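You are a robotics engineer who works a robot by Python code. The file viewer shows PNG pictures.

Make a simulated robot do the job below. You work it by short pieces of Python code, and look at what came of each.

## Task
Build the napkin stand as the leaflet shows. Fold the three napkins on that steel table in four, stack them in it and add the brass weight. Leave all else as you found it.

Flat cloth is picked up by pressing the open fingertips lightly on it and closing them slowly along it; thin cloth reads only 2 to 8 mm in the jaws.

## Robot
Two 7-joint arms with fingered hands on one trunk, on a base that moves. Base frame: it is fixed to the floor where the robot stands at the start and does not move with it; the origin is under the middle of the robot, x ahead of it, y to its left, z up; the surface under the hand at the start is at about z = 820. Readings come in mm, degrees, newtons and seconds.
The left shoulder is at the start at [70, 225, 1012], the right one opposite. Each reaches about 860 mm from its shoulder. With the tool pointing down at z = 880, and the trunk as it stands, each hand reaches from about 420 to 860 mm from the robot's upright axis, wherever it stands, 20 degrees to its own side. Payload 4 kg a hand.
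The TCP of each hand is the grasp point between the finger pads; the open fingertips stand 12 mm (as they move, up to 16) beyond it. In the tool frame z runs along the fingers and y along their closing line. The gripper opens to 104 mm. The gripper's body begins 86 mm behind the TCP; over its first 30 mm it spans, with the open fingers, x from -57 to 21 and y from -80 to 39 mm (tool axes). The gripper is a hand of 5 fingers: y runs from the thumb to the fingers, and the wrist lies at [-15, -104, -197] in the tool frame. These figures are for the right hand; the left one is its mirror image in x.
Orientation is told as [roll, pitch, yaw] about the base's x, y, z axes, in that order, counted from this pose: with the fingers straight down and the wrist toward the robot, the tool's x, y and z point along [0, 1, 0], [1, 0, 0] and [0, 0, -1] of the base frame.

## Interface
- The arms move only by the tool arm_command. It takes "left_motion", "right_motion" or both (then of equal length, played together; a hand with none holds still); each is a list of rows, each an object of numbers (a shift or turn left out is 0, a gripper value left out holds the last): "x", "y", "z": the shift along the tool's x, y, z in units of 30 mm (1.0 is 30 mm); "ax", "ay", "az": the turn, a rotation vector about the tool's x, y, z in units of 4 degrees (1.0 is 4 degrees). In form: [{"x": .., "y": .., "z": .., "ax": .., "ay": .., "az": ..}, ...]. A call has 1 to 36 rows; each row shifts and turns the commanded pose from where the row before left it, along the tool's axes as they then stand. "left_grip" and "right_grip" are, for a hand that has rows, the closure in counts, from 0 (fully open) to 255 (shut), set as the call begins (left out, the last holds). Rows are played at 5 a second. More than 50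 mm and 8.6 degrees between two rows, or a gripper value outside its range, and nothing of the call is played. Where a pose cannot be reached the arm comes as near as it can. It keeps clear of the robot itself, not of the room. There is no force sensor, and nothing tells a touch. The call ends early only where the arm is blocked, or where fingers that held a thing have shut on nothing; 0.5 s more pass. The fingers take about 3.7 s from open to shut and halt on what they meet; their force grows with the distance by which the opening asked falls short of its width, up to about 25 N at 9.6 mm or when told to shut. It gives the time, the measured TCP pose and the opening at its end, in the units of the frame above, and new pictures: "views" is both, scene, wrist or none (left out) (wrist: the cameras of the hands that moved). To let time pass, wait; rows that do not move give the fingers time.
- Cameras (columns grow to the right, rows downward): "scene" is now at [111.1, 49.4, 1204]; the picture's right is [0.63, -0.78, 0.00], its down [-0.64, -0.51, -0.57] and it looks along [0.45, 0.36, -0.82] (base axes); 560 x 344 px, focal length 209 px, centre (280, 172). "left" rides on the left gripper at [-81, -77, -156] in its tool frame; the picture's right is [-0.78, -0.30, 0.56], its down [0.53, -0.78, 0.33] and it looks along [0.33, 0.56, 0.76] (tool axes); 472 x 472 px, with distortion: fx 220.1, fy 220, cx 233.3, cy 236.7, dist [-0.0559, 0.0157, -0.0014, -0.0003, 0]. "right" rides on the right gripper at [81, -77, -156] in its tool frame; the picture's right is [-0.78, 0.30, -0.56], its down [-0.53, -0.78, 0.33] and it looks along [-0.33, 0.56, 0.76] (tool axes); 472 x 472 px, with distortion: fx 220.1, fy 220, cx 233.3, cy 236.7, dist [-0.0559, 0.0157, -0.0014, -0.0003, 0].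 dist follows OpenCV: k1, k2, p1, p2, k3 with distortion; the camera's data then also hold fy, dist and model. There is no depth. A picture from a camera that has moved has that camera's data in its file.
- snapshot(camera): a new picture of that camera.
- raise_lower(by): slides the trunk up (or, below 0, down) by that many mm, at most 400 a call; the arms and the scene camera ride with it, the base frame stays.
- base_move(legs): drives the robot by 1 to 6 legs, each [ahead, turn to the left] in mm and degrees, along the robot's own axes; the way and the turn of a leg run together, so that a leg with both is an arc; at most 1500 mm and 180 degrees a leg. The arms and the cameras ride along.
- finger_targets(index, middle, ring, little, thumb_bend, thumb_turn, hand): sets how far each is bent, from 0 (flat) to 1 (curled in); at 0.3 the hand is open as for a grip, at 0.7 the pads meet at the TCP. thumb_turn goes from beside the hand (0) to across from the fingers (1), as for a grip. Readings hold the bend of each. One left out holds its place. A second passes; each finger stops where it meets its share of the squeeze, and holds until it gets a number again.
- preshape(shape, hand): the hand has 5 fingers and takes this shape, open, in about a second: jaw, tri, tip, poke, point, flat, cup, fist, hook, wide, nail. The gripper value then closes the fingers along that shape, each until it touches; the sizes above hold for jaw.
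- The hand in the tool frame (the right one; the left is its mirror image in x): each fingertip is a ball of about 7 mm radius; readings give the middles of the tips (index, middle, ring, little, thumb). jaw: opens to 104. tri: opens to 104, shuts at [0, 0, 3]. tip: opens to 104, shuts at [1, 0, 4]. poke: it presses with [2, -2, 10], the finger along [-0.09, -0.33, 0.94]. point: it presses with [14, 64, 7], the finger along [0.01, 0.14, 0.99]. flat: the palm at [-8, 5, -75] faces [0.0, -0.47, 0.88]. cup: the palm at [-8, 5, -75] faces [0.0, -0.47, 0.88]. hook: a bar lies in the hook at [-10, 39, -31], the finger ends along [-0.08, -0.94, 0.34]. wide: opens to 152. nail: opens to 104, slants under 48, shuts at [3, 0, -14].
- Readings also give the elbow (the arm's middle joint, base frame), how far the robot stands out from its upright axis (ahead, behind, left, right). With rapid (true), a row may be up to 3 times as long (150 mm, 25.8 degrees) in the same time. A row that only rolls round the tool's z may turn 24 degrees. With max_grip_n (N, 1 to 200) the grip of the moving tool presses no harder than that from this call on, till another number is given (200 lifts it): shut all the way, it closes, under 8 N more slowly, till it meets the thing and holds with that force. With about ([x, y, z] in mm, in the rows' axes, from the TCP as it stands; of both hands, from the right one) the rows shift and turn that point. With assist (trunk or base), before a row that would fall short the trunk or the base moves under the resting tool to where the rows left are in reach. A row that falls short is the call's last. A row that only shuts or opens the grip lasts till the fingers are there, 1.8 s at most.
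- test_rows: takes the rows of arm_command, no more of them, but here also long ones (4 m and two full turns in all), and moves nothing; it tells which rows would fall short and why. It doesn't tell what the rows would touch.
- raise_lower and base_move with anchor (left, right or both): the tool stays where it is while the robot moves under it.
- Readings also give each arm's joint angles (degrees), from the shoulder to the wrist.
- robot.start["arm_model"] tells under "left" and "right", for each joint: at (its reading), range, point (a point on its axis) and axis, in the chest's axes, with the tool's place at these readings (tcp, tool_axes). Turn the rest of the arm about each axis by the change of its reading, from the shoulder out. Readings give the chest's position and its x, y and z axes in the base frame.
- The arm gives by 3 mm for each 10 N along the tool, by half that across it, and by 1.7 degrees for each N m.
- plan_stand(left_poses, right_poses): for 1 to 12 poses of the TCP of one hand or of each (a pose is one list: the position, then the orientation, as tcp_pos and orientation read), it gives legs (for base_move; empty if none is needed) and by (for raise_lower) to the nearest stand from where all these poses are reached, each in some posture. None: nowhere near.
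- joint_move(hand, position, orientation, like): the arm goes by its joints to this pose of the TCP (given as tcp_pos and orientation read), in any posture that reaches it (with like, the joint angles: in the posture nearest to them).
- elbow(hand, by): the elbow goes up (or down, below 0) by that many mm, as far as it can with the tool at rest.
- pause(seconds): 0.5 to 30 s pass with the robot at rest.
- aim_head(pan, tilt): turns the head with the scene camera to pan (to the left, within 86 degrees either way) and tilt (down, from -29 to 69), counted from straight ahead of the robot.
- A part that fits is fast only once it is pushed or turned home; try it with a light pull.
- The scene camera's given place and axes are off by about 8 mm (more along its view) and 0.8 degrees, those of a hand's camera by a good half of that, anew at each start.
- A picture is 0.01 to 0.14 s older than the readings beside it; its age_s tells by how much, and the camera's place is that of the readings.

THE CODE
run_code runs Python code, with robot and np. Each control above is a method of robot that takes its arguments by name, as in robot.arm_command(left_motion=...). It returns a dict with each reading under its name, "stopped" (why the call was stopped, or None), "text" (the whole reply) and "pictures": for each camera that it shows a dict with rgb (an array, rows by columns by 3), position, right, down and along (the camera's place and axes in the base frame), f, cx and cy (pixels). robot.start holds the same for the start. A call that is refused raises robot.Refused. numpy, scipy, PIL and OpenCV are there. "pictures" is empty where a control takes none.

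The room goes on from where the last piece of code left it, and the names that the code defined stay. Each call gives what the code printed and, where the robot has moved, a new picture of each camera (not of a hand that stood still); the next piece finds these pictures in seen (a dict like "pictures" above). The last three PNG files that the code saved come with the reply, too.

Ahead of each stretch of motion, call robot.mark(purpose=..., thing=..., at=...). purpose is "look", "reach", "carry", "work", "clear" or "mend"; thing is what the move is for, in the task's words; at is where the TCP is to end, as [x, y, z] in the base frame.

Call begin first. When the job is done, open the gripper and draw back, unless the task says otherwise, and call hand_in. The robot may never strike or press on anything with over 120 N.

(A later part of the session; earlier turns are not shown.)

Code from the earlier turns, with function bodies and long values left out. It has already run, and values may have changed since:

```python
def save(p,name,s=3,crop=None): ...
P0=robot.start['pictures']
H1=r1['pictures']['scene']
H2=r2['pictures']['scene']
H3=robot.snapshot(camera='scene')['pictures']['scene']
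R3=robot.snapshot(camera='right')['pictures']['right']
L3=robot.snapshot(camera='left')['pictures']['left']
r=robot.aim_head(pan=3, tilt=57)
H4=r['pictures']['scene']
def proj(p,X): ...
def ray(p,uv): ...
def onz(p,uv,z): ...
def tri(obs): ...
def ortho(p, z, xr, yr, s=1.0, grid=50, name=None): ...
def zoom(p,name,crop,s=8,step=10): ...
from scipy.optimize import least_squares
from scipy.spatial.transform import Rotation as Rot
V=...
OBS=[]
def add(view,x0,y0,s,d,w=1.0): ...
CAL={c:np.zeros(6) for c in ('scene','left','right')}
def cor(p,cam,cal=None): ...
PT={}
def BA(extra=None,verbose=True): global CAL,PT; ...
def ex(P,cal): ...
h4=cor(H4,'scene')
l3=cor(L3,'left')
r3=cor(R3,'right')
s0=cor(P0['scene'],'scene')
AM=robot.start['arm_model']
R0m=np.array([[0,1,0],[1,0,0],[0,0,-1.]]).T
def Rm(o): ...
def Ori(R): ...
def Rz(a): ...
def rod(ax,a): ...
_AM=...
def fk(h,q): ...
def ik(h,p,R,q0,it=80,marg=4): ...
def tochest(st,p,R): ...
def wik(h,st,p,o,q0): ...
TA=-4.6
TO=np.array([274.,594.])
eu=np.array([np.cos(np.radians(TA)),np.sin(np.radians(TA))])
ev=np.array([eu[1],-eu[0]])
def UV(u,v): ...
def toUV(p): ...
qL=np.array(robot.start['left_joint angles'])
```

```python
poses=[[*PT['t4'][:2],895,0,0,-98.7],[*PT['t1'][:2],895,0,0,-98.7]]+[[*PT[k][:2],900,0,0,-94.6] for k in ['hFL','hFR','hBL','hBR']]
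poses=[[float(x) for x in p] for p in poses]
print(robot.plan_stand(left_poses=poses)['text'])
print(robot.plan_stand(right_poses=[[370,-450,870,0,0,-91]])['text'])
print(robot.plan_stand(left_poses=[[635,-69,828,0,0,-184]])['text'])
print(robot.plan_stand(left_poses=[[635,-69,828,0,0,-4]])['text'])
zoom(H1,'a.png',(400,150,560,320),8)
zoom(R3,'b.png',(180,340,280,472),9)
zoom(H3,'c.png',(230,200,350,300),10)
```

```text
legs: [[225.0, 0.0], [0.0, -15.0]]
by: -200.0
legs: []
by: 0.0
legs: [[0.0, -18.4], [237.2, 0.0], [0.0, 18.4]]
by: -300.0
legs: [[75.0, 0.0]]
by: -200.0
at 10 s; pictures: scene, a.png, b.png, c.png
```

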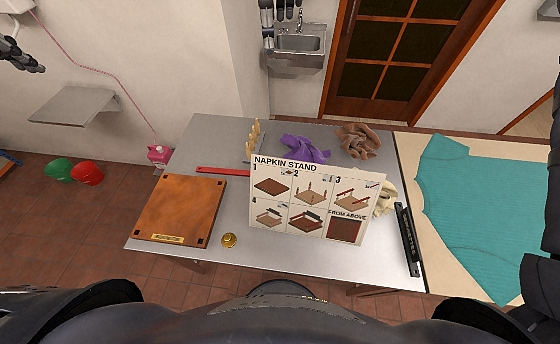

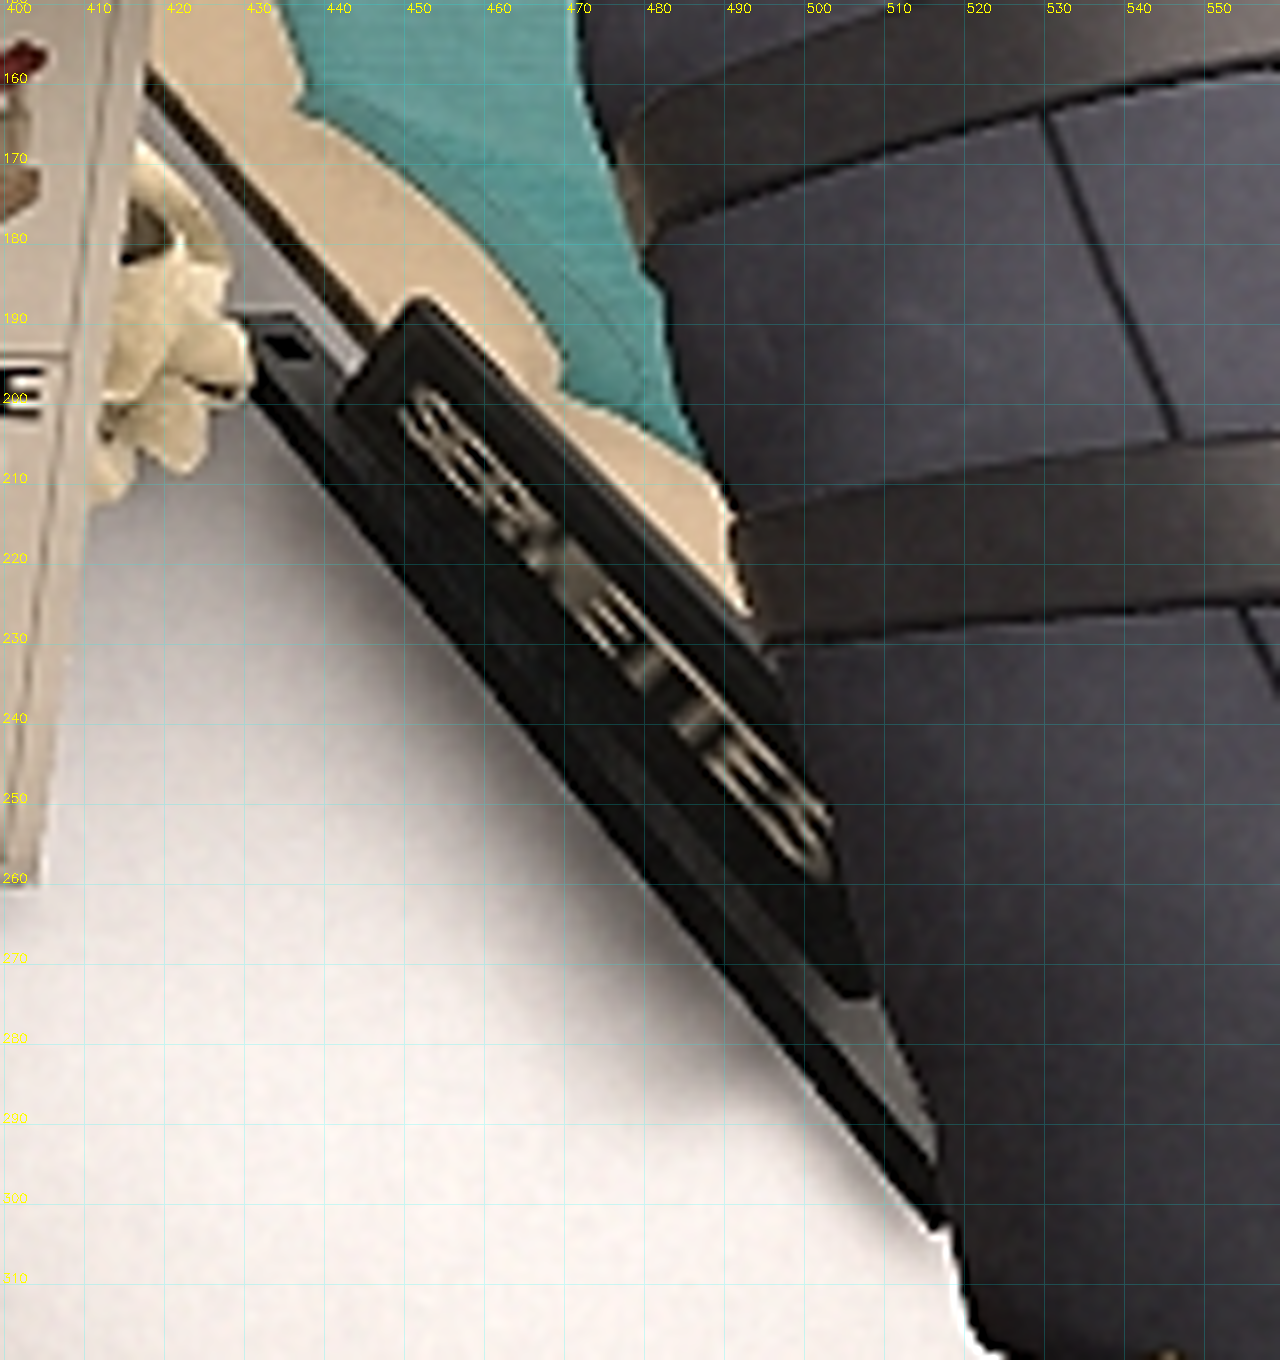

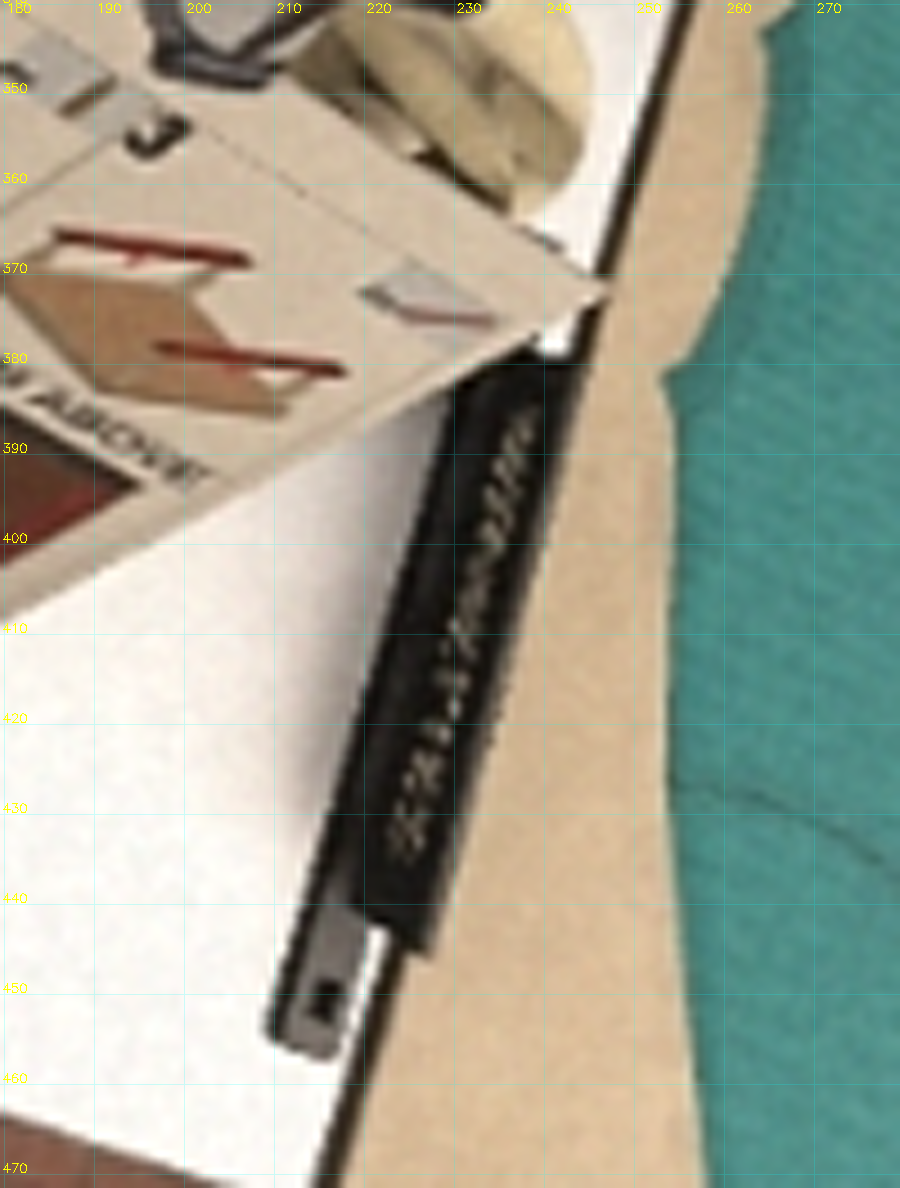

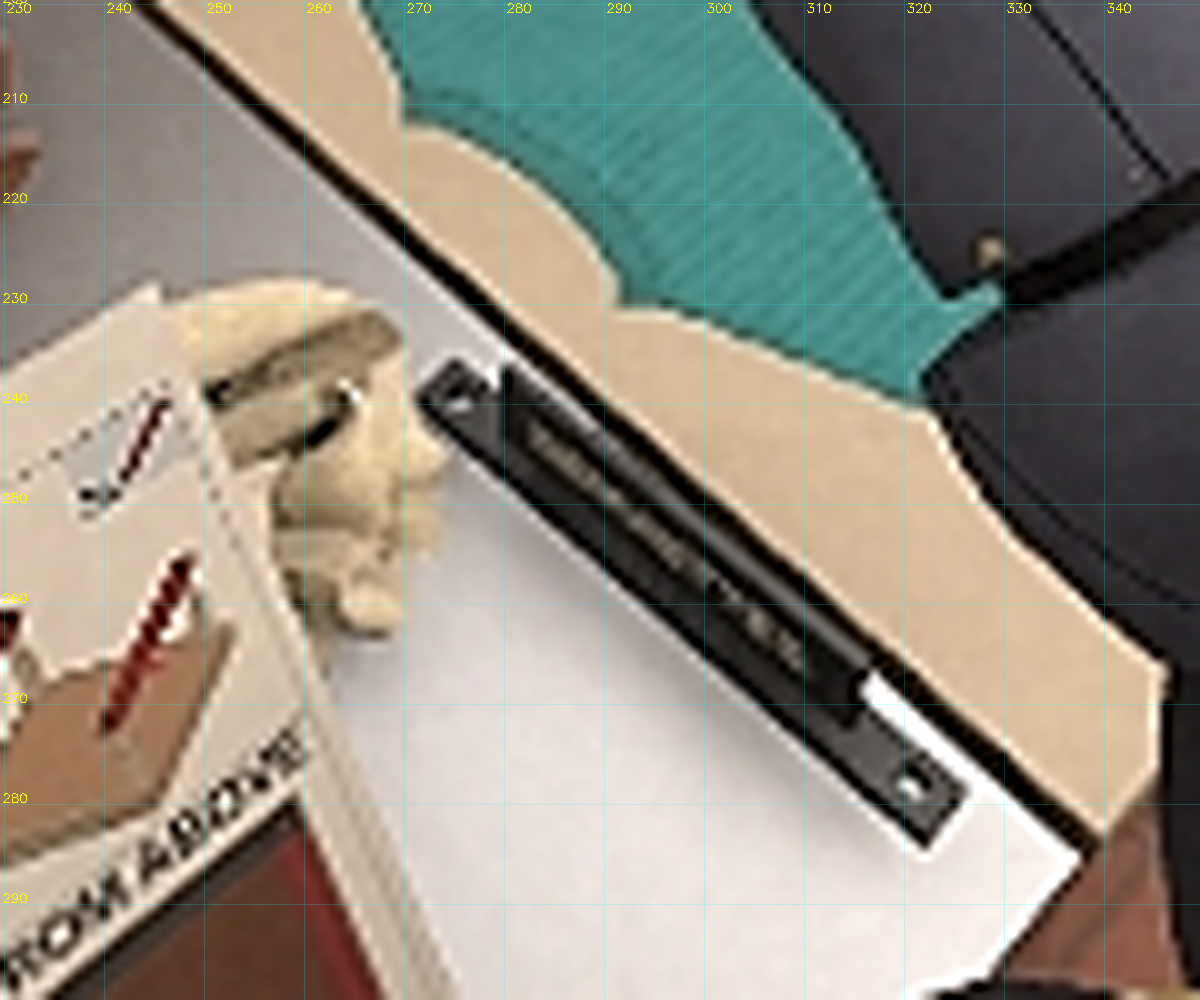

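```python
def _wrap(a): return (a+180)%360-180
def dav(R,a1,a2,a3):
    # R=rod(a1,t1)rod(a2,t2)rod(a3,t3)
    A=a1@a3-(a1@a2)*(a2@a3); B=a1@np.cross(a2,a3); C=a1@R@a3-(a1@a2)*(a2@a3)
    r=np.hypot(A,B); ph=np.arctan2(B,A); c=np.clip(C/r,-1,1); out=[]
    for t2 in (ph+np.arccos(c),ph-np.arccos(c)):
        v=rod(a2,t2)@a3; w=R@a3
        vp=v-a1*(a1@v); wp=w-a1*(a1@w); t1=np.arctan2(a1@np.cross(vp,wp),vp@wp)
        R3=(rod(a1,t1)@rod(a2,t2)).T@R; x=a2-a3*(a3@a2); y=R3@x; t3=np.arctan2(a3@np.cross(x,y),x@y)
        out.append(np.degrees([t1,t2,t3]))
    return out
def aik(h,p,R,psis=np.arange(-180,180,10)):
    m=_AM[h]; S=m['pt'][1]; W0=m['pt'][5]; E=m['pt'][3]; ax=m['ax']
    Rt=R@m['R'].T; W=p+Rt@(W0-m['tcp']); d=np.linalg.norm(W-S)
    q4s=np.linspace(2,144,72); ds=np.array([np.linalg.norm(E+rod(ax[3],np.radians(a-m['at'][3]))@(W0-E)-S) for a in q4s]) if 'ds' not in m else m['ds']; m['ds']=ds
    if d>ds.max() or d<ds.min(): return [],d
    k=np.argmax(ds); q4=np.interp(d,ds[k:][::-1],q4s[k:][::-1]); R4=rod(ax[3],np.radians(q4-m['at'][3]))
    w=E+R4@(W0-E)-S; n=(W-S)/d; w/=np.linalg.norm(w)
    Ra=Rot.align_vectors([n],[w])[0].as_matrix()
    e0=Ra@(E-S); e0-=n*(n@e0); dn=np.array([0,0,-1.]); dn-=n*(n@dn)
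    Ra=rod(n,np.arctan2(n@np.cross(e0,dn),e0@dn))@Ra
    out=[]
    for ps in psis:
        R123=rod(n,np.radians(ps*(1 if h=='left' else -1)))@Ra
        for s in dav(R123,*ax[:3]):
            qs=_wrap(s+m['at'][:3])
            if (qs<m['rg'][:3,0]).any() or (qs>m['rg'][:3,1]).any(): continue
            for t in dav((R123@R4).T@Rt,*ax[4:]):
                q=np.concatenate([qs,[q4],_wrap(t+m['at'][4:])])
                mg=np.minimum(q-m['rg'][:,0],m['rg'][:,1]-q).min()
                if mg>=0: out.append((ps,q,mg,S+R123@(E-S),W))
    return out,d
def waik(h,st,p,o,**k):
    R=Rm(o) if np.ndim(o)==1 else o
    out,d=aik(h,*tochest(st,p,R),**k); Rb=Rz(st[2]); c=np.array([st[0],st[1],st[3]])
    return [(ps,q,mg,Rb@e+c,Rb@w+c) for ps,q,mg,e,w in out],d
def rng(h,st,p,o,mm=4):
    out,d=waik(h,st,p,o); sg=-1 if h=='left' else 1
    a=[x for x in out if x[2]>mm and x[1][5]*sg>0]
    return 'd=%d psi %s'%(d,(min(x[0] for x in a),max(x[0] for x in a),len(a)) if a else None)
o,d=waik('left',[0,0,0,1012],[400.8,460.4,1005.2],[0,0,0]); print(d,[(x[0],x[1].round(),x[3].round()) for x in o][:20])
for (u,v,hd,cz) in [(150,-300,-94.6,1300),(150,-330,-94.6,1250),(250,-330,-105,1250),(300,-330,-115,1300)]:
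    st=[*UV(u,v),hd,cz]; print('stand',u,v,np.round(st))
    for nm,p,yaw in [('t4',[*PT['t4'][:2],895],-98.7),('t1',[*PT['t1'][:2],895],-98.7)]+[(k,[*PT[k][:2],900],-94.6) for k in ['hFL','hFR','hBL','hBR']]+[('r1',[623,276,828],-183),('railL',[449,539,925],-94.6),('railR',[429,295,925],-94.6)]:
        print('  ',nm,rng('left',st,p,[0,0,yaw]),'| -90:',rng('left',st,p,[0,0,yaw-90]),'| R:',rng('right',st,p,[0,0,yaw]))
```

```text
387.80649440617856 [(np.int64(-170), array([169.,  -0., 127., 113.,  53.,  48.,  97.]), array([ 143.,  240., 1334.])), (np.int64(-170), array([ 169.,   -0.,  127.,  113., -127.,  -48.,  -83.]), array([ 143.,  240., 1334.])), (np.int64(-160), array([163.,  -5., 121., 113.,  62.,  55.,  91.]), array([ 178.,  215., 1324.])), (np.int64(-160), array([ 163.,   -5.,  121.,  113., -118.,  -55.,  -89.]), array([ 178.,  215., 1324.])), (np.int64(-150), array([155.,  -8., 114., 113.,  69.,  63.,  87.]), array([ 215.,  195., 1308.])), (np.int64(-150), array([ 155.,   -8.,  114.,  113., -111.,  -63.,  -93.]), array([ 215.,  195., 1308.])), (np.int64(-140), array([148., -11., 107., 113.,  75.,  71.,  84.]), array([ 250.,  180., 1286.])), (np.int64(-140), array([ 148.,  -11.,  107.,  113., -105.,  -71.,  -96.]), array([ 250.,  180., 1286.])), (np.int64(-130), array([140., -13.,  99., 113.,  81.,  80.,  82.]), array([ 284.,  170., 1258.])), (np.int64(-130), array([140., -13.,  99., 113., -99., -80., -98.]), array([ 284.,  170., 1258.])), (np.int64(-120), array([131., -14.,  91., 113.,  86.,  88.,  81.]), array([ 315.,  166., 1226.])), (np.int64(-120), array([131., -14.,  91., 113., -94., -88., -99.]), array([ 315.,  166., 1226.])), (np.int64(-110), array([123., -13.,  83., 113.,  91.,  97.,  81.]), array([ 342.,  168., 1191.])), (np.int64(-110), array([123., -13.,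  83., 113., -89., -97., -99.]), array([ 342.,  168., 1191.])), (np.int64(-100), array([115., -12.,  76., 113.,  97., 105.,  81.]), array([ 364.,  176., 1154.])), (np.int64(-100), array([ 115.,  -12.,   76.,  113.,  -83., -105.,  -99.]), array([ 364.,  176., 1154.])), (np.int64(-90), array([107.,  -9.,  68., 113., 102., 114.,  83.]), array([ 382.,  190., 1115.])), (np.int64(-90), array([ 107.,   -9.,   68.,  113.,  -78., -114.,  -97.]), array([ 382.,  190., 1115.])), (np.int64(40), array([  33.,   73.,   20.,  113., -101.,  111., -163.]), array([135., 542., 945.])), (np.int64(40), array([  33.,   73.,   20.,  113.,   79., -111.,   17.]), array([135., 542., 945.]))]
stand 150 -300 [ 448.  881.  -95. 1300.]
   t4 d=613 psi (np.int64(-130), np.int64(140), 28) | -90: d=754 psi None | R: d=872 psi None
   t1 d=558 psi (np.int64(-130), np.int64(130), 23) | -90: d=691 psi None | R: d=756 psi None
   hFL d=401 psi (np.int64(-20), np.int64(120), 15) | -90: d=410 psi (np.int64(-20), np.int64(130), 16) | R: d=286 psi (np.int64(-20), np.int64(120), 4)
   hFR d=549 psi (np.int64(10), np.int64(140), 14) | -90: d=606 psi (np.int64(0), np.int64(120), 13) | R: d=472 psi (np.int64(60), np.int64(130), 8)
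   hBL d=268 psi (np.int64(-30), np.int64(110), 15) | -90: d=351 psi (np.int64(10), np.int64(120), 12) | R: d=446 psi (np.int64(-10), np.int64(100), 7)
   hBR d=462 psi (np.int64(-20), np.int64(130), 16) | -90: d=569 psi (np.int64(-40), np.int64(120), 17) | R: d=583 psi (np.int64(70), np.int64(120), 6)
   r1 d=606 psi (np.int64(-130), np.int64(120), 26) | -90: d=681 psi None | R: d=795 psi None
   railL d=303 psi (np.int64(-30), np.int64(130), 17) | -90: d=348 psi (np.int64(0), np.int64(130), 14) | R: d=341 psi (np.int64(-30), np.int64(130), 11)
   railR d=483 psi (np.int64(-10), np.int64(140), 16) | -90: d=567 psi (np.int64(-20), np.int64(120), 15) | R: d=507 psi (np.int64(60), np.int64(140), 9)
stand 150 -330 [ 450.  911.  -95. 1250.]
   t4 d=624 psi (np.int64(-140), np.int64(140), 29) | -90: d=768 psi None | R: d=880 psi None
   t1 d=570 psi (np.int64(-140), np.int64(130), 26) | -90: d=706 psi None | R: d=764 psi None
   hFL d=392 psi (np.int64(-10), np.int64(130), 15) | -90: d=410 psi (np.int64(-10), np.int64(140), 16) | R: d=274 psi (np.int64(-10), np.int64(130), 6)
   hFR d=556 psi (np.int64(10), np.int64(140), 14) | -90: d=618 psi (np.int64(0), np.int64(120), 13) | R: d=480 psi (np.int64(50), np.int64(130), 9)
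   hBL d=255 psi None | -90: d=352 psi (np.int64(20), np.int64(120), 11) | R: d=438 psi (np.int64(0), np.int64(110), 7)
   hBR d=470 psi (np.int64(-20), np.int64(130), 16) | -90: d=582 psi (np.int64(-140), np.int64(120), 20) | R: d=590 psi (np.int64(60), np.int64(120), 7)
   r1 d=613 psi (np.int64(-140), np.int64(120), 27) | -90: d=691 psi None | R: d=798 psi None
   railL d=296 psi (np.int64(-20), np.int64(150), 16) | -90: d=352 psi (np.int64(10), np.int64(130), 13) | R: d=334 psi (np.int64(-20), np.int64(150), 13)
   railR d=494 psi (np.int64(-10), np.int64(140), 16) | -90: d=582 psi (np.int64(-20), np.int64(120), 15) | R: d=517 psi (np.int64(60), np.int64(140), 9)
stand 250 -330 [ 550.  903. -105. 1250.]
   t4 d=559 psi (np.int64(-140), np.int64(130), 28) | -90: d=700 psi None | R: d=841 psi None
   t1 d=524 psi (np.int64(-130), np.int64(130), 20) | -90: d=651 psi None | R: d=738 psi None
   hFL d=444 psi (np.int64(0), np.int64(120), 10) | -90: d=433 psi (np.int64(-10), np.int64(140), 16) | R: d=283 psi (np.int64(90), np.int64(120), 4)
   hFR d=578 psi (np.int64(20), np.int64(140), 13) | -90: d=619 psi (np.int64(0), np.int64(120), 13) | R: d=506 psi (np.int64(40), np.int64(130), 10)
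   hBL d=261 psi (np.int64(-30), np.int64(120), 16) | -90: d=320 psi (np.int64(10), np.int64(120), 12) | R: d=391 psi (np.int64(-10), np.int64(130), 10)
   hBR d=453 psi (np.int64(-20), np.int64(130), 16) | -90: d=545 psi (np.int64(-40), np.int64(120), 17) | R: d=574 psi (np.int64(60), np.int64(130), 8)
   r1 d=568 psi (np.int64(-130), np.int64(120), 26) | -90: d=661 psi None | R: d=769 psi None
   railL d=333 psi (np.int64(-20), np.int64(150), 11) | -90: d=351 psi (np.int64(0), np.int64(130), 14) | R: d=308 psi (np.int64(-10), np.int64(150), 10)
   railR d=498 psi (np.int64(-10), np.int64(140), 16) | -90: d=564 psi (np.int64(-20), np.int64(120), 15) | R: d=521 psi (np.int64(50), np.int64(140), 10)
stand 300 -330 [ 599.  899. -115. 1300.]
   t4 d=537 psi (np.int64(-140), np.int64(130), 28) | -90: d=673 psi None | R: d=850 psi None
   t1 d=509 psi (np.int64(-130), np.int64(130), 22) | -90: d=629 psi (np.int64(-130), np.int64(120), 26) | R: d=756 psi None
   hFL d=477 psi (np.int64(0), np.int64(120), 13) | -90: d=453 psi (np.int64(-10), np.int64(130), 15) | R: d=345 psi None
   hFR d=590 psi (np.int64(10), np.int64(140), 14) | -90: d=619 psi (np.int64(-20), np.int64(120), 15) | R: d=562 psi (np.int64(40), np.int64(130), 10)
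   hBL d=291 psi (np.int64(-30), np.int64(120), 16) | -90: d=325 psi (np.int64(-20), np.int64(120), 15) | R: d=410 psi (np.int64(-20), np.int64(120), 8)
   hBR d=453 psi (np.int64(-20), np.int64(130), 16) | -90: d=533 psi (np.int64(-130), np.int64(120), 18) | R: d=604 psi (np.int64(60), np.int64(90), 4)
   r1 d=559 psi (np.int64(-130), np.int64(120), 26) | -90: d=653 psi None | R: d=789 psi None
   railL d=363 psi (np.int64(-20), np.int64(140), 12) | -90: d=362 psi (np.int64(-20), np.int64(130), 16) | R: d=345 psi (np.int64(80), np.int64(130), 6)
   railR d=502 psi (np.int64(-10), np.int64(130), 15) | -90: d=556 psi (np.int64(-30), np.int64(130), 17) | R: d=562 psi (np.int64(50), np.int64(140), 10)
at 10 s; pictures: none, as the robot has not moved
```

```python
ZT=818.5
def rectdist(P,o,a,b):
    P=np.atleast_2d(P)-o; la=np.linalg.norm(a); lb=np.linalg.norm(b)
    s=np.clip(P@a/la**2,0,1); t=np.clip(P@b/lb**2,0,1)
    return np.linalg.norm(P-s[:,None]*a-t[:,None]*b,axis=1)
def leafd(P): return rectdist(P,PT['lBL'],PT['lBR']-PT['lBL'],PT['lTL']-PT['lBL'])
def armpts(h,S,E,W,p,R):
    sx=1 if h=='right' else -1; t=np.linspace(0,1,8)[:,None]
    P=[S+(E-S)*t,E+(W-E)*t,W+(p+R@np.array([-15*sx,-20,-85])-W)*t[::2],[p+R@np.array([81*sx,-77,-156])],[p+R@np.array([-17*sx,25,-55])]]
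    r=np.concatenate([np.full(8,62),np.linspace(58,40,8),[42,40,42,48],[35],[42]])
    return np.vstack(P),r
def clear(h,st,sol,p,R):
    S=Rz(st[2])@_AM[h]['pt'][1]+np.array([st[0],st[1],st[3]])
    P,r=armpts(h,S,sol[3],sol[4],np.array(p,float),R)
    uv=toUV(P); 
    tb=np.where((uv[:,0]>-r)&(uv[:,1]>-r),P[:,2]-r-ZT,999)[:-1].min()
    wall=np.where(uv[:,1]<420,838-uv[:,0]-r,999).min()
    return int((leafd(P)-r).min()),int(tb),int(wall)
def show(h,st,p,o,mm=3):
    out,d=waik(h,st,p,o); sg=-1 if h=='left' else 1; print(h,'st',np.round(st),'p',np.round(p),o,'d',round(d))
    for x in out:
        if x[2]>mm and x[1][5]*sg>0 and x[0]>-30: print('   ',x[0],x[1].round(),'mg',round(x[2]),'E',x[3].round(),'clr',clear(h,st,x,p,Rm(o)))
show('right',[0,0,0,1410],[508,37,1452],[0,0,0])
show('right',[0,0,0,1410],[370,-451,865],[0,0,-91])
show('right',[0,0,0,1300],[370,-451,865],[0,0,-91])
show('right',[0,0,-35,1300],[370,-451,865],[0,0,-91])
h1=cor(H1,'scene');h3=cor(H3,'scene')
print(tri([(h1,(450.3,187.2)),(h3,(280,236.3)),(r3,(241,379.5))]))
print(tri([(h3,(313.8,268.6)),(r3,(225.5,445.5)),(h4,(416.5,261.5))]))
print(onz(h3,[(271,239.5),(275.2,235.5),(322.2,284.2),(326.5,279)],831))
```

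```text
right st [   0    0    0 1410] p [ 508   37 1452] [0, 0, 0] d 479
    80 [ 105.    8.  -64.   90. -113.  111. -107.] mg 4 E [ 386. -252. 1504.] clr (369, 556, 999)
    90 [ 112.   10.  -72.   90. -106.  104. -104.] mg 11 E [ 373. -266. 1536.] clr (382, 565, 999)
    100 [ 118.   12.  -81.   90.  -98.   97. -103.] mg 18 E [ 356. -274. 1568.] clr (382, 574, 999)
    110 [ 125.   12.  -90.   90.  -92.   90. -102.] mg 25 E [ 336. -277. 1599.] clr (382, 583, 999)
    120 [ 132.   12.  -99.   90.  -85.   83. -102.] mg 32 E [ 313. -274. 1628.] clr (382, 623, 999)
    130 [ 139.   10. -107.   90.  -78.   75. -103.] mg 31 E [ 288. -266. 1655.] clr (382, 634, 999)
    140 [ 146.    8. -115.   90.  -70.   68. -106.] mg 24 E [ 262. -253. 1678.] clr (382, 644, 999)
    150 [ 152.    5. -123.   90.  -62.   62. -109.] mg 18 E [ 235. -235. 1696.] clr (382, 686, 999)
    160 [ 157.    0. -131.   90.  -53.   56. -113.] mg 13 E [ 209. -213. 1710.] clr (382, 686, 999)
    170 [ 162.   -4. -138.   90.  -42.   50. -120.] mg 8 E [ 184. -187. 1718.] clr (382, 686, 999)
right st [   0    0    0 1410] p [ 370 -451  865] [0, 0, -91] d 467
    -20 [   4.  -13.   38.   94.  135.   68. -120.] mg 10 E [ 109. -160. 1088.] clr (47, 99, 999)
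    -10 [   0.   -8.   30.   94.  140.   73. -114.] mg 15 E [  88. -192. 1082.] clr (47, 99, 999)
    0 [  -3.   -1.   23.   94.  145.   77. -108.] mg 19 E [  71. -226. 1079.] clr (47, 99, 999)
    10 [  -5.    5.   16.   94.  151.   81. -102.] mg 13 E [  58. -262. 1082.] clr (47, 99, 999)
    20 [ -7.  12.   9.  94. 156.  85. -95.] mg 8 E [  51. -299. 1088.] clr (47, 99, 999)
    90 [  17.   57.  -58.   94. -159.   86.  -44.] mg 5 E [ 136. -492. 1226.] clr (47, 99, 999)
    100 [  29.   59.  -76.   94. -153.   83.  -37.] mg 11 E [ 164. -500. 1251.] clr (47, 99, 999)
    110 [  43.   60.  -95.   94. -147.   79.  -30.] mg 17 E [ 193. -501. 1276.] clr (47, 99, 999)
    120 [  57.   58. -114.   94. -142.   75.  -24.] mg 22 E [ 223. -496. 1299.] clr (47, 99, 999)
    130 [  67.   55. -130.   94. -137.   70.  -18.] mg 17 E [ 253. -485. 1320.] clr (47, 99, 999)
    140 [  75.   49. -143.   94. -133.   64.  -12.] mg 4 E [ 282. -468. 1338.] clr (47, 99, 999)
right st [   0    0    0 1300] p [ 370 -451  865] [0, 0, -91] d 392
    -20 [   7.  -14.   36.  112.  136.   84. -133.] mg 9 E [ 126. -155.  982.] clr (47, 99, 999)
    -10 [   3.   -8.   29.  112.  140.   89. -126.] mg 15 E [ 103. -191.  973.] clr (47, 99, 999)
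    0 [  -1.   -0.   23.  112.  146.   94. -120.] mg 18 E [  84. -231.  970.] clr (47, 99, 999)
    10 [  -4.    7.   17.  112.  152.   99. -112.] mg 12 E [  69. -272.  973.] clr (47, 99, 999)
    20 [  -6.   15.   12.  112.  159.  102. -104.] mg 5 E [  58. -314.  982.] clr (47, 99, 999)
    80 [   6.   62.  -34.  112. -156.  101.  -53.] mg 8 E [ 104. -510. 1136.] clr (47, 99, 999)
    90 [  19.   68.  -52.  112. -150.   97.  -45.] mg 14 E [ 127. -524. 1171.] clr (47, 99, 999)
    100 [  39.   71.  -77.  112. -144.   93.  -38.] mg 20 E [ 153. -531. 1206.] clr (47, 99, 999)
    110 [  64.   71. -107.  112. -139.   87.  -31.] mg 25 E [ 181. -531. 1240.] clr (47, 99, 999)
    120 [  84.   67. -131.  112. -134.   81.  -25.] mg 16 E [ 211. -523. 1272.] clr (47, 99, 999)
right st [   0    0  -35 1300] p [ 370 -451  865] [0, 0, -91] d 505
    -20 [  18.  -20.   -3.   83.  130.   84. -121.] mg 3 E [  88. -200. 1012.] clr (47, 99, 999)
    -10 [  19.  -13.  -10.   83.  137.   89. -116.] mg 10 E [  75. -230. 1004.] clr (47, 99, 999)
    0 [  21.   -7.  -18.   83.  144.   93. -111.] mg 16 E [  64. -263. 1001.] clr (47, 99, 999)
    10 [  23.   -1.  -25.   83.  152.   97. -105.] mg 12 E [  56. -296. 1004.] clr (47, 99, 999)
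    20 [ 26.   5. -33.  83. 160. 100. -99.] mg 4 E [  51. -330. 1012.] clr (47, 99, 999)
    70 [  53.   23.  -79.   83. -156.   98.  -65.] mg 8 E [  72. -458. 1116.] clr (47, 99, 999)
    80 [  60.   23.  -89.   83. -148.   95.  -59.] mg 16 E [  85. -471. 1145.] clr (47, 99, 999)
    90 [  67.   23. -100.   83. -141.   91.  -53.] mg 23 E [  99. -478. 1175.] clr (47, 99, 999)
    100 [  74.   21. -110.   83. -134.   87.  -48.] mg 28 E [ 116. -480. 1205.] clr (47, 99, 999)
    110 [  80.   18. -120.   83. -127.   81.  -43.] mg 27 E [ 133. -476. 1235.] clr (47, 99, 999)
    120 [  85.   15. -129.   83. -120.   76.  -40.] mg 18 E [ 151. -466. 1262.] clr (47, 99, 999)
    130 [  90.   10. -138.   83. -114.   70.  -36.] mg 9 E [ 169. -450. 1287.] clr (47, 99, 999)
(array([ 462.65, -448.03,  879.34]), [array([-0.87,  0.82]), array([-0.74,  1.27]), array([2.34, 0.49])])
(array([ 274.37, -434.86,  881.2 ]), [array([0.83, 0.41]), array([-1.43,  0.25]), array([ 0.73, -1.72])])
[[ 505.88 -440.72  831.  ]
 [ 506.23 -468.41  831.  ]
 [ 231.6  -430.67  831.  ]
 [ 229.98 -457.68  831.  ]]
at 10 s; pictures: none, as the robot has not moved
```

```python
from scipy.spatial.transform import Slerp
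S=r
def upd(r):
    global S
    if 'left_tcp_pos' in r: S=r
    return r
def pose(h): return np.array(S[h+'_tcp_pos'],float),Rm(S[h+'_orientation'])
def stand():
    ax=np.array(S['chest axes']); c=S['chest position']; return [c[0],c[1],np.degrees(np.arctan2(ax[0][1],ax[0][0])),c[2]]
def asR(o): return Rm(o) if np.ndim(o)==1 else np.array(o)
def dense(start,wps,v=45,blend=40):
    # wps: (p,o[,speed]) ; returns dense p,R,speed
    Ps=[np.array(start[0],float)]; Rs=[start[1]]; vs=[]
    for w in wps:
        Ps.append(np.array(w[0],float)); Rs.append(Rs[-1] if w[1] is None else asR(w[1])); vs.append(w[2] if len(w)>2 else v)
    n=len(wps); sl=Slerp(np.arange(n+1),Rot.from_matrix(np.array(Rs)))
    s=np.linspace(0,n,n*100+1); i=np.minimum(s.astype(int),n-1); f=s-i
    Ps=np.array(Ps); P=Ps[i]+(Ps[i+1]-Ps[i])*f[:,None]; L=np.linalg.norm(np.diff(Ps,axis=0),axis=1)
    for k in range(1,n):
        if min(L[k-1],L[k])<1e-6 or blend<=0: continue
        b=min(blend,L[k-1]*0.5,L[k]*0.5); a0=b/L[k-1]; a1=b/L[k]
        A=Ps[k]+(Ps[k-1]-Ps[k])*a0; B=Ps[k]+(Ps[k+1]-Ps[k])*a1
        m=(s>k-a0)&(s<k+a1); t=np.where(s[m]<k,0.5*(s[m]-(k-a0))/a0,0.5+0.5*(s[m]-k)/a1)[:,None]
        P[m]=(1-t)**2*A+2*t*(1-t)*Ps[k]+t*t*B
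    return P,sl(s),np.array(vs,float)[i]
def timing(ds,w=7.5,acc=0.5):
    dt=None
    for P,R,vs in ds:
        d=np.maximum(np.linalg.norm(np.diff(P,axis=0),axis=1)/vs[1:],np.degrees((R[:-1].inv()*R[1:]).magnitude())/w)
        dt=d if dt is None else np.maximum(dt,d)
    T=np.concatenate([[0],np.cumsum(dt+1e-9)]); tot=T[-1]
    n=max(1,int(np.ceil(tot+ (1.0 if tot>1.5 else 0))))
    wv=np.ones(n)
    if n>=3: wv[0]=wv[-1]=acc
    tt=np.cumsum(wv)/wv.sum()*tot
    return np.interp(tt,T,np.arange(len(T)))
def sample(d,ix):
    P,R,_=d; j=np.arange(len(P))
    Pp=np.stack([np.interp(ix,j,P[:,k]) for k in range(3)],1); Rr=Slerp(j,R)(np.clip(ix,0,len(P)-1)).as_matrix()
    return list(zip(Pp,Rr))
def torows(start,ps):
    p,R=start; rows=[]
    for q,Q in ps:
        d=R.T@(q-p)/30; a=np.degrees(Rot.from_matrix(R.T@Q).as_rotvec())/4
        rows.append({k:round(float(x),4) for k,x in zip(('x','y','z','ax','ay','az'),[*d,*a])}); p,R=q,Q
    return rows
CMD={}
def status(hs=('left','right')):
    for h in hs:
        print(h,S[h+'_tcp_pos'],S[h+'_orientation'],'w',S[h+'_gripper_width'],'q',np.round(S[h+'_joint angles']),'E',S[h+'_elbow'])
    print('stand',np.round(stand(),1),'t',S['clock'],'stopped',S.get('stopped'))
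def go(left=None,right=None,v=45,blend=40,lg=None,rg=None,views='none',test=False,cmd=False,pad=0,w=7.5,quiet=False,**kw):
    hs={h:x for h,x in (('left',left),('right',right)) if x is not None}
    st={h:(CMD[h] if cmd and h in CMD else pose(h)) for h in hs}
    ds={h:dense(st[h],hs[h],v,blend) for h in hs}
    ix=timing(list(ds.values()),w); ps={h:sample(ds[h],ix) for h in hs}
    rows={h:torows(st[h],ps[h])+[{'x':0}]*pad for h in hs}; n=len(ix)+pad
    if n<=36:
        t=robot.test_rows(**{h+'_motion':rows[h] for h in hs})
        ok=t['text'].startswith('every row is in reach')
        if test or (not ok and 'assist' not in kw): print('rows',n,'TEST:',t['text'][:600]); return None
    elif test: print('rows',n); return None
    for k in range(0,n,36):
        a={h+'_motion':rows[h][k:k+36] for h in hs}
        if lg is not None: a['left_grip']=int(lg)
        if rg is not None: a['right_grip']=int(rg)
        r=upd(robot.arm_command(views=views if k+36>=n else 'none',**a,**kw))
        if r['stopped']: print('STOPPED',r['stopped']); break
    for h in hs: CMD[h]=ps[h][-1]
    if not quiet:
        status(tuple(hs))
        for h in hs: print('  err',h,(pose(h)[0]-CMD[h][0]).round(1),np.degrees(Rot.from_matrix(pose(h)[1]@CMD[h][1].T).as_rotvec()).round(1))
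    return r
def snap(c): return robot.snapshot(camera=c)['pictures'][c]
def mark(purpose,thing,at): robot.mark(purpose=purpose,thing=thing,at=[float(round(x,1)) for x in at])
mark('reach','black sign bar',[368.5,-449.4,860])
upd(robot.preshape(shape='tri',hand='right'))
print(S['right_fingertips'],S['right_bend'])
r=go(right=[([410,-400,1230],[0,0,-70]),([368.5,-449.4,1100],[0,0,-92.2]),([368.5,-449.4,990],None)],rg=130,views='both')
if r: print(S['right_fingertips'],S['right_bend'])
```

```text
[[8.6, 57.8, 3.0], [-9.3, 59.1, 3.9], [-23.7, -6.9, -50.5], [-36.7, -9.6, -56.0], [0.2, -59.6, 1.2]] [0.31, 0.3, 0.92, 0.92, 0.3, 0.97]
right [368.9, -450.0, 990.2] [-0.2, 0.1, -92.0] w 50.8 q [  81.   70. -124.  114. -134.   85.  -28.] E [197.0, -529.0, 1380.0]
stand [   0.2   -0.     0.  1412.4] t 15.1 stopped None
  err right [ 0.4 -0.6  0.2] [0.1 0.2 0.2]
[[9.0, 32.0, 3.7], [-9.4, 33.9, 4.9], [-24.4, -6.1, -55.5], [-37.2, -8.3, -61.0], [0.3, -32.6, 3.2]] [0.51, 0.5, 0.95, 0.96, 0.5, 1.0]
at 15 s; pictures: scene, right
```

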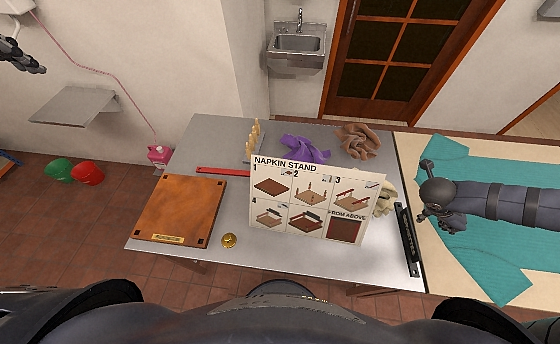

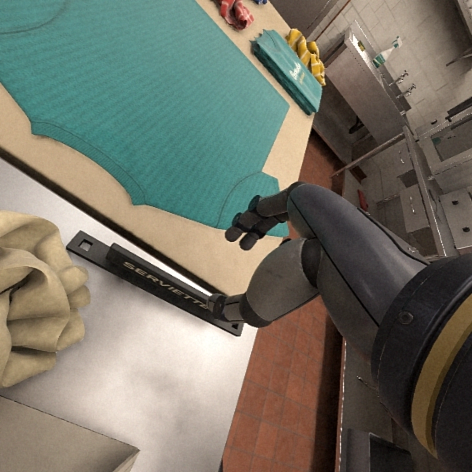

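```python
R5=r['pictures']['right']; V['R5']=(R5,'right')
def gam(p,g=0.55):
    im=p['rgb'] if isinstance(p,dict) else p
    return (255*(im/255.)**g).astype(np.uint8)
zoom(gam(R5),'a.png',(55,215,255,345),8)
zoom(R5,'b.png',(0,190,200,472),5)
```

```text
at 15 s; pictures: a.png, b.png
```

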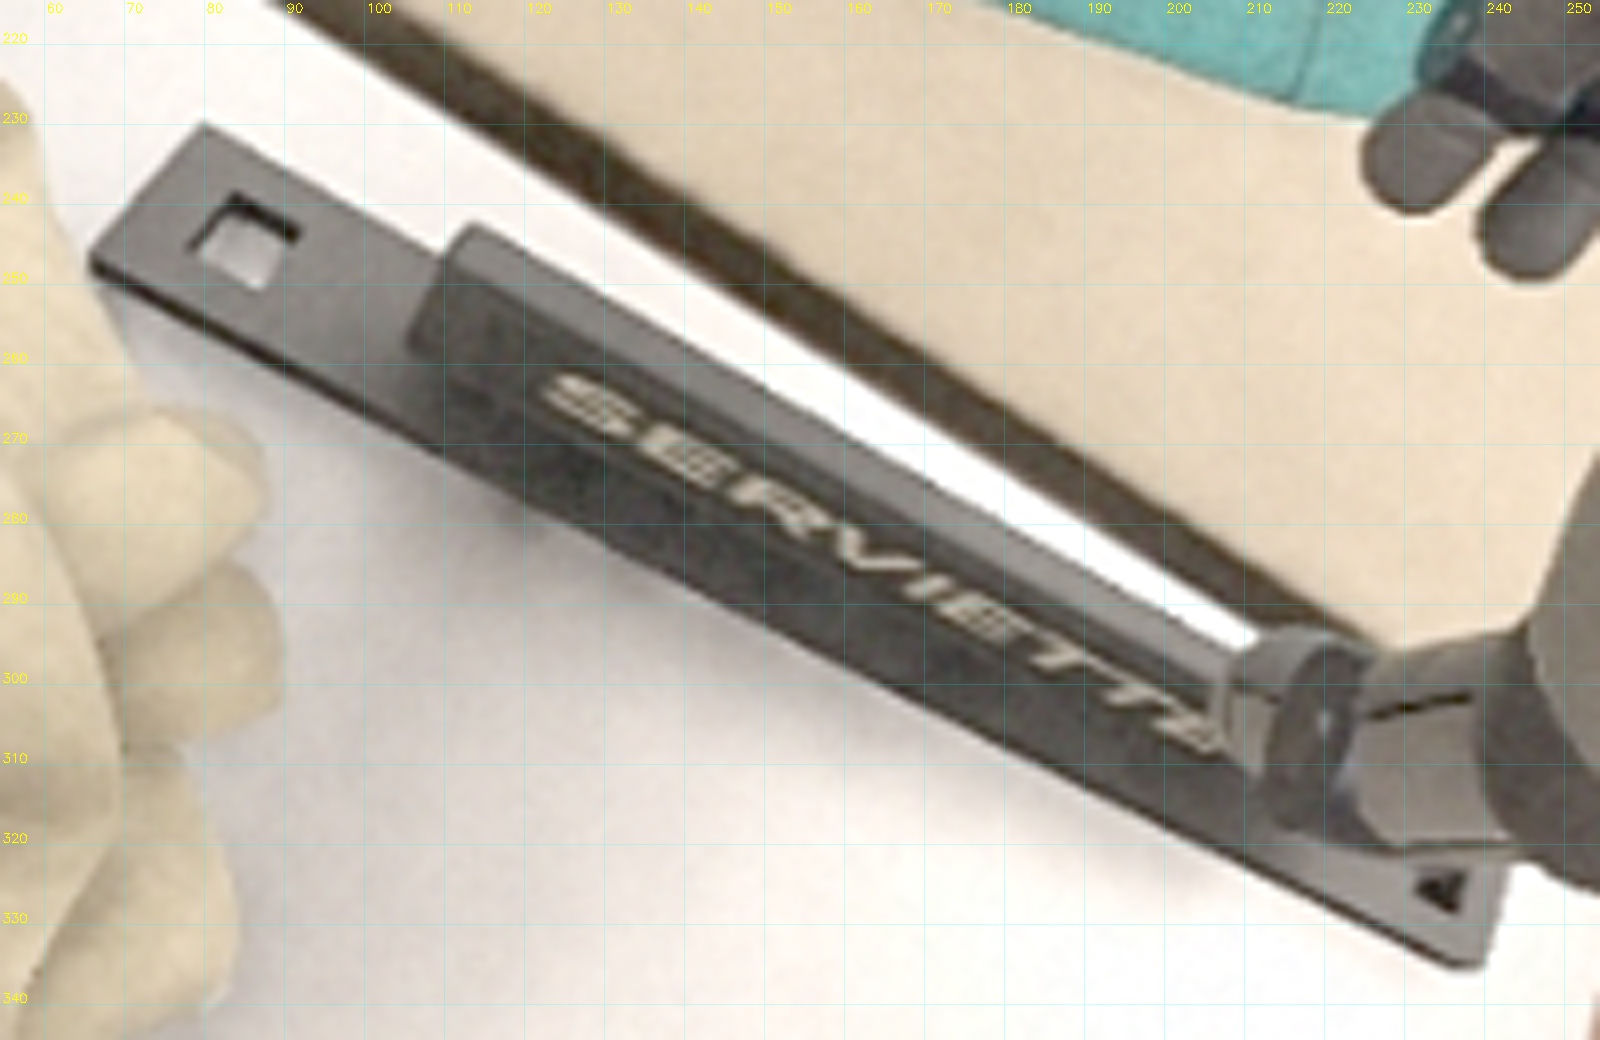

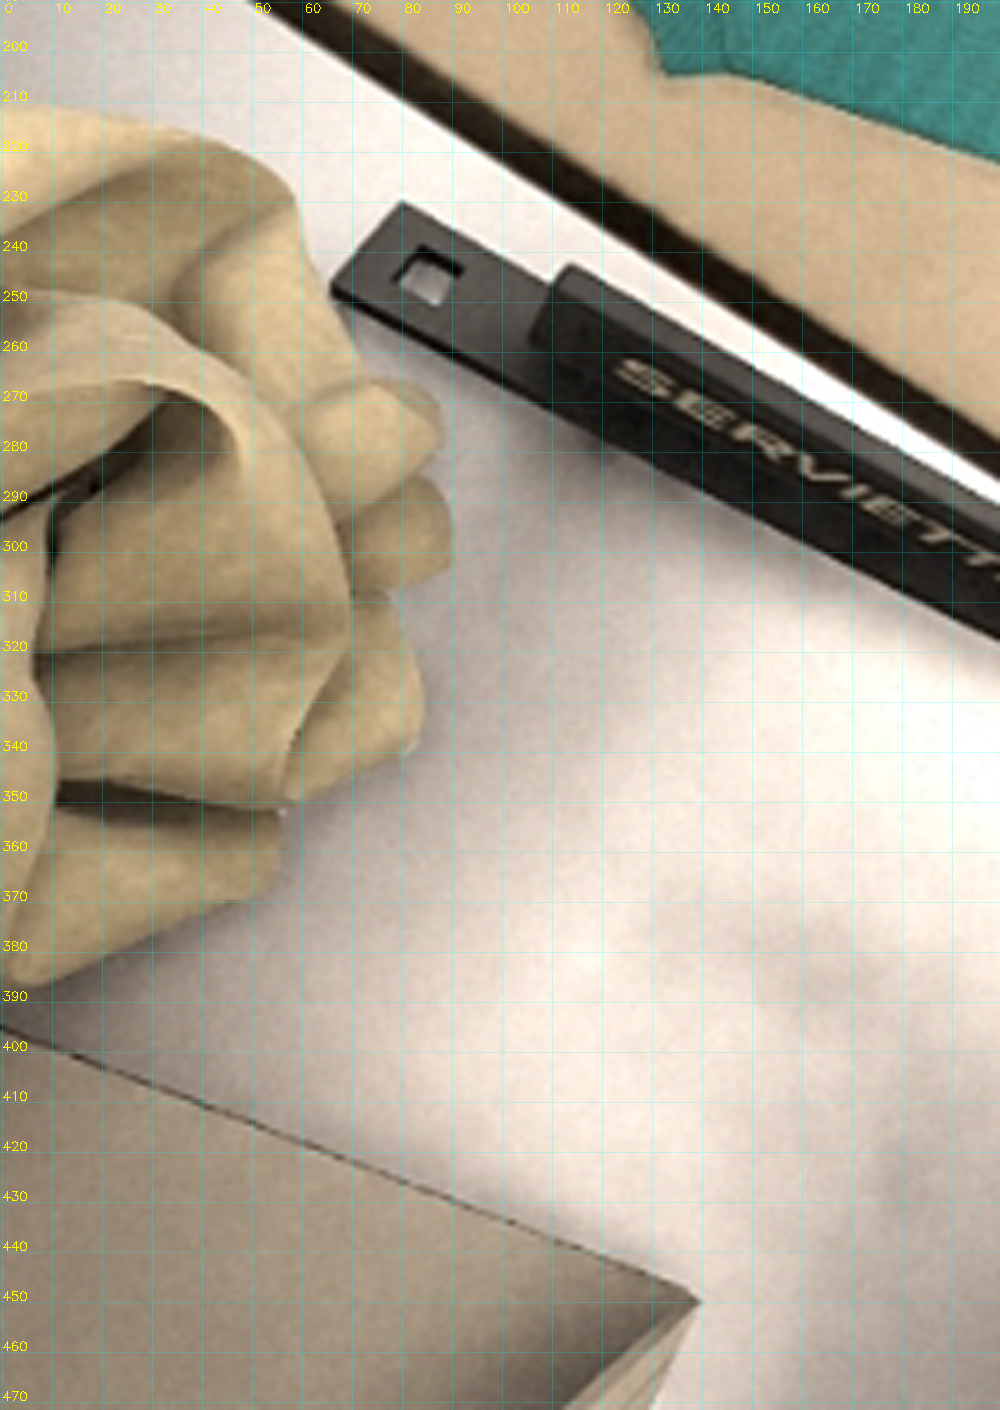

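```python
add('R5',55,215,8,{'sB':(246,242),'sF':(1436,893),'sc1':(88,261),'sc2':(203,120),'sc3':(1478,962)})
add('R5',0,190,5,{'lBR':(700,1301)},0.6)
add('H3',230,200,10,{'sc1':(415,400),'sc2':(456,358),'sc3':(926,842)},0.7)
add('H1',400,150,8,{'sc2':(292,314),'sc3':(942,1180)},0.6)
def ex2(P,cal):
    o=ex(P,cal); z=np.mean([P[k][2] for k in ['r1L','r1R','r2L']])
    return o+[(P[k][2]-z)/0.7 for k in ['sB','sF','sc1','sc2','sc3']]
BA(ex2)
r5=cor(R5,'right')
def zpx(x0,y0,s,u,v): return np.array([x0+(u+0.5)/s-0.5,y0+(v+0.5)/s-0.5])
for z in (870,875,880,885): print(z,onz(r5,[zpx(55,215,8,473,221),zpx(55,215,8,441,264),zpx(55,215,8,1222,690)],z).round(1).tolist())
print(onz(r5,[zpx(55,215,8,406,346)],831))
```

```text
scene [  0.26  -0.18   0.12  -1.12  -1.9  -16.12] sd [0.09 0.12 0.12 1.02 1.63 1.56]
left [-0.35  0.54  0.32 -0.26 -0.68 -2.02] sd [0.15 0.13 0.14 1.57 1.57 1.77]
right [-0.08  0.5  -0.15 -2.02  7.98 -0.29] sd [0.12 0.12 0.14 1.42 1.26 1.85]
H1 rms 0.4 [-0.03  0.04  0.04 -0.17  0.04 -0.26] [('cFR', array([-0.7, -0.9])), ('lBR', array([-0.9,  0.2])), ('sc3', array([1. , 0.6]))]
H2 rms 0.53 [ 0.05  0.01 -0.01  0.02 -0.2   0.11] [('lBR', array([ 0.2, -1. ]))]
H3 rms 0.35 [ 0.02 -0.07 -0.04 -0.01  0.04 -0.04] [('sc3', array([-0.4, -1.1]))]
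H4 rms 0.34 [-0.02 -0.01  0.01  0.02  0.11  0.08] [('sF', array([-1.3, -1. ]))]
L0 rms 0.2 [-0.04 -0.01  0.02 -0.07  0.1   0.16] []
L3 rms 0.31 [ 0.02  0.04 -0.    0.06 -0.12 -0.2 ] [('t1', array([-0.4, -1.1]))]
R0 rms 0.2 [-0.04 -0.01  0.   -0.07  0.17 -0.03] []
R3 rms 0.36 [ 0.03  0.06 -0.    0.13 -0.1   0.03] [('cBR', array([-0.3, -1.4]))]
R5 rms 0.24 [ 0.   -0.02 -0.01 -0.14  0.1  -0.  ] []
S0 rms 0.27 [-0.01  0.02  0.01  0.13 -0.03  0.05] []
TBL [1008.38  533.63  816.68] [2.84 2.7  2.52]
TBR [ 917.91 -532.93  816.9 ] [3.73 3.33 2.56]
TFL [273.82 593.86 816.66] [1.97 1.74 2.5 ]
cBL [592.92 545.86 845.71] [2.31 2.07 2.22]
cBR [568.37 262.49 845.64] [1.36 1.43 2.2 ]
cFL [308.22 569.19 845.78] [1.89 1.61 2.22]
cFR [285.4  284.87 845.55] [1.3  1.22 2.22]
cFRb [287.03 289.23 816.95] [1.42 1.58 2.56]
hBL [570.93 528.96 845.75] [2.05 1.85 2.22]
hBR [550.68 284.74 845.85] [1.35 1.4  2.2 ]
hFL [326.77 549.07 845.72] [1.83 1.53 2.22]
hFR [306.85 305.2  845.76] [1.31 1.18 2.21]
hoBR [861.36 120.88 841.52] [3.88 2.15 4.37]
hoFL [678.38 209.55 837.37] [1.67 1.68 2.48]
hoFLb [679.83 210.84 817.39] [1.67 1.7  2.46]
hoFR [669.54 150.99 838.13] [1.58 1.67 2.49]
lBL [379.4  140.68 821.8 ] [0.99 1.05 2.49]
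lBR [ 322.54 -276.15  821.72] [0.95 0.94 2.34]
lTL [ 529.53  119.88 1083.95] [1.12 1.26 2.1 ]
lTR [ 471.97 -296.3  1084.89] [1.28 1.55 2.29]
labBL [325.49 486.47 845.76] [1.68 1.4  2.22]
labBR [315.64 366.01 845.67] [1.4  1.17 2.22]
labFL [307.65 489.06 845.67] [1.69 1.4  2.22]
labFR [297.69 366.87 845.71] [1.4  1.16 2.21]
lfBL [571.33 113.82 818.21] [2.   2.33 3.41]
r1L [629.32 397.65 831.17] [1.72 1.69 2.21]
r1R [616.21 153.22 831.13] [1.23 1.49 2.21]
r1a [627.35 136.38 831.12] [1.27 1.53 2.21]
r1b [601.5  138.2  831.14] [1.31 1.51 2.22]
r1c [641.31 412.51 831.14] [1.87 1.76 2.22]
r1d [615.4  411.73 831.14] [1.85 1.73 2.22]
r2L [644.18  52.83 831.15] [1.28 1.64 2.21]
sB [ 491.44 -456.01  831.2 ] [1.42 1.29 2.29]
sF [ 247.88 -444.45  830.96] [1.35 1.08 2.27]
sc1 [ 507.02 -442.96  831.1 ] [1.43 1.3  2.31]
sc2 [ 506.87 -470.18  831.11] [1.48 1.36 2.3 ]
sc3 [ 235.85 -434.27  831.29] [1.34 1.1  2.25]
t1 [695.87 176.62 943.74] [1.4  1.65 2.19]
t2 [746.47 169.46 943.63] [1.58 1.8  2.22]
t3 [795.22 162.34 943.61] [1.71 1.92 2.22]
t4 [844.35 153.84 943.61] [1.68 2.02 2.22]
wtop [322.22 208.67 853.99] [1.16 1.09 2.46]
870 [[463.6, -462.9, 870.0], [463.9, -455.0, 870.0], [325.6, -450.4, 870.0]]
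875 [[463.4, -461.1, 875.0], [463.7, -453.4, 875.0], [327.9, -448.8, 875.0]]
880 [[463.1, -459.4, 880.0], [463.4, -451.8, 880.0], [330.2, -447.3, 880.0]]
885 [[462.9, -457.6, 885.0], [463.2, -450.2, 885.0], [332.5, -445.8, 885.0]]
[[ 463.33 -453.1   831.  ]]
at 15 s; pictures: none, as the robot has not moved
```

```python
mark('reach','black sign bar',[369.7,-450.2,862])
r=go(right=[([369.7,-450.2,910],[0,0,-92.7],35),([369.7,-450.2,862],None,16)],rg=170)
r=upd(robot.arm_command(right_motion=[{'x':0}]*2,right_grip=255,views='wrist')); status(['right']); print(S['right_fingertips'])
R6=r['pictures']['right']; save(gam(R6),'a.png',3)
```

```text
right [370.7, -450.1, 862.6] [0.4, 0.2, -92.9] w 35.4 q [  65.   55. -126.   93. -137.   70.  -18.] E [249.0, -485.0, 1315.0]
stand [  -0.1   -0.     0.  1411.9] t 17.0 stopped None
  err right [1.  0.1 0.6] [ 0.2 -0.4 -0.2]
right [369.9, -449.8, 862.0] [0.3, 0.1, -93.0] w 0.5 q [  65.   55. -126.   93. -137.   70.  -18.] E [249.0, -485.0, 1314.0]
stand [   0.3    0.     0.  1411.8] t 19.3 stopped None
[[13.3, 3.9, 4.0], [-8.2, 7.2, 3.9], [-24.7, -7.1, -62.5], [-36.0, -8.3, -68.0], [0.9, -11.1, 2.5]]
at 20 s; pictures: scene, right, a.png
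```

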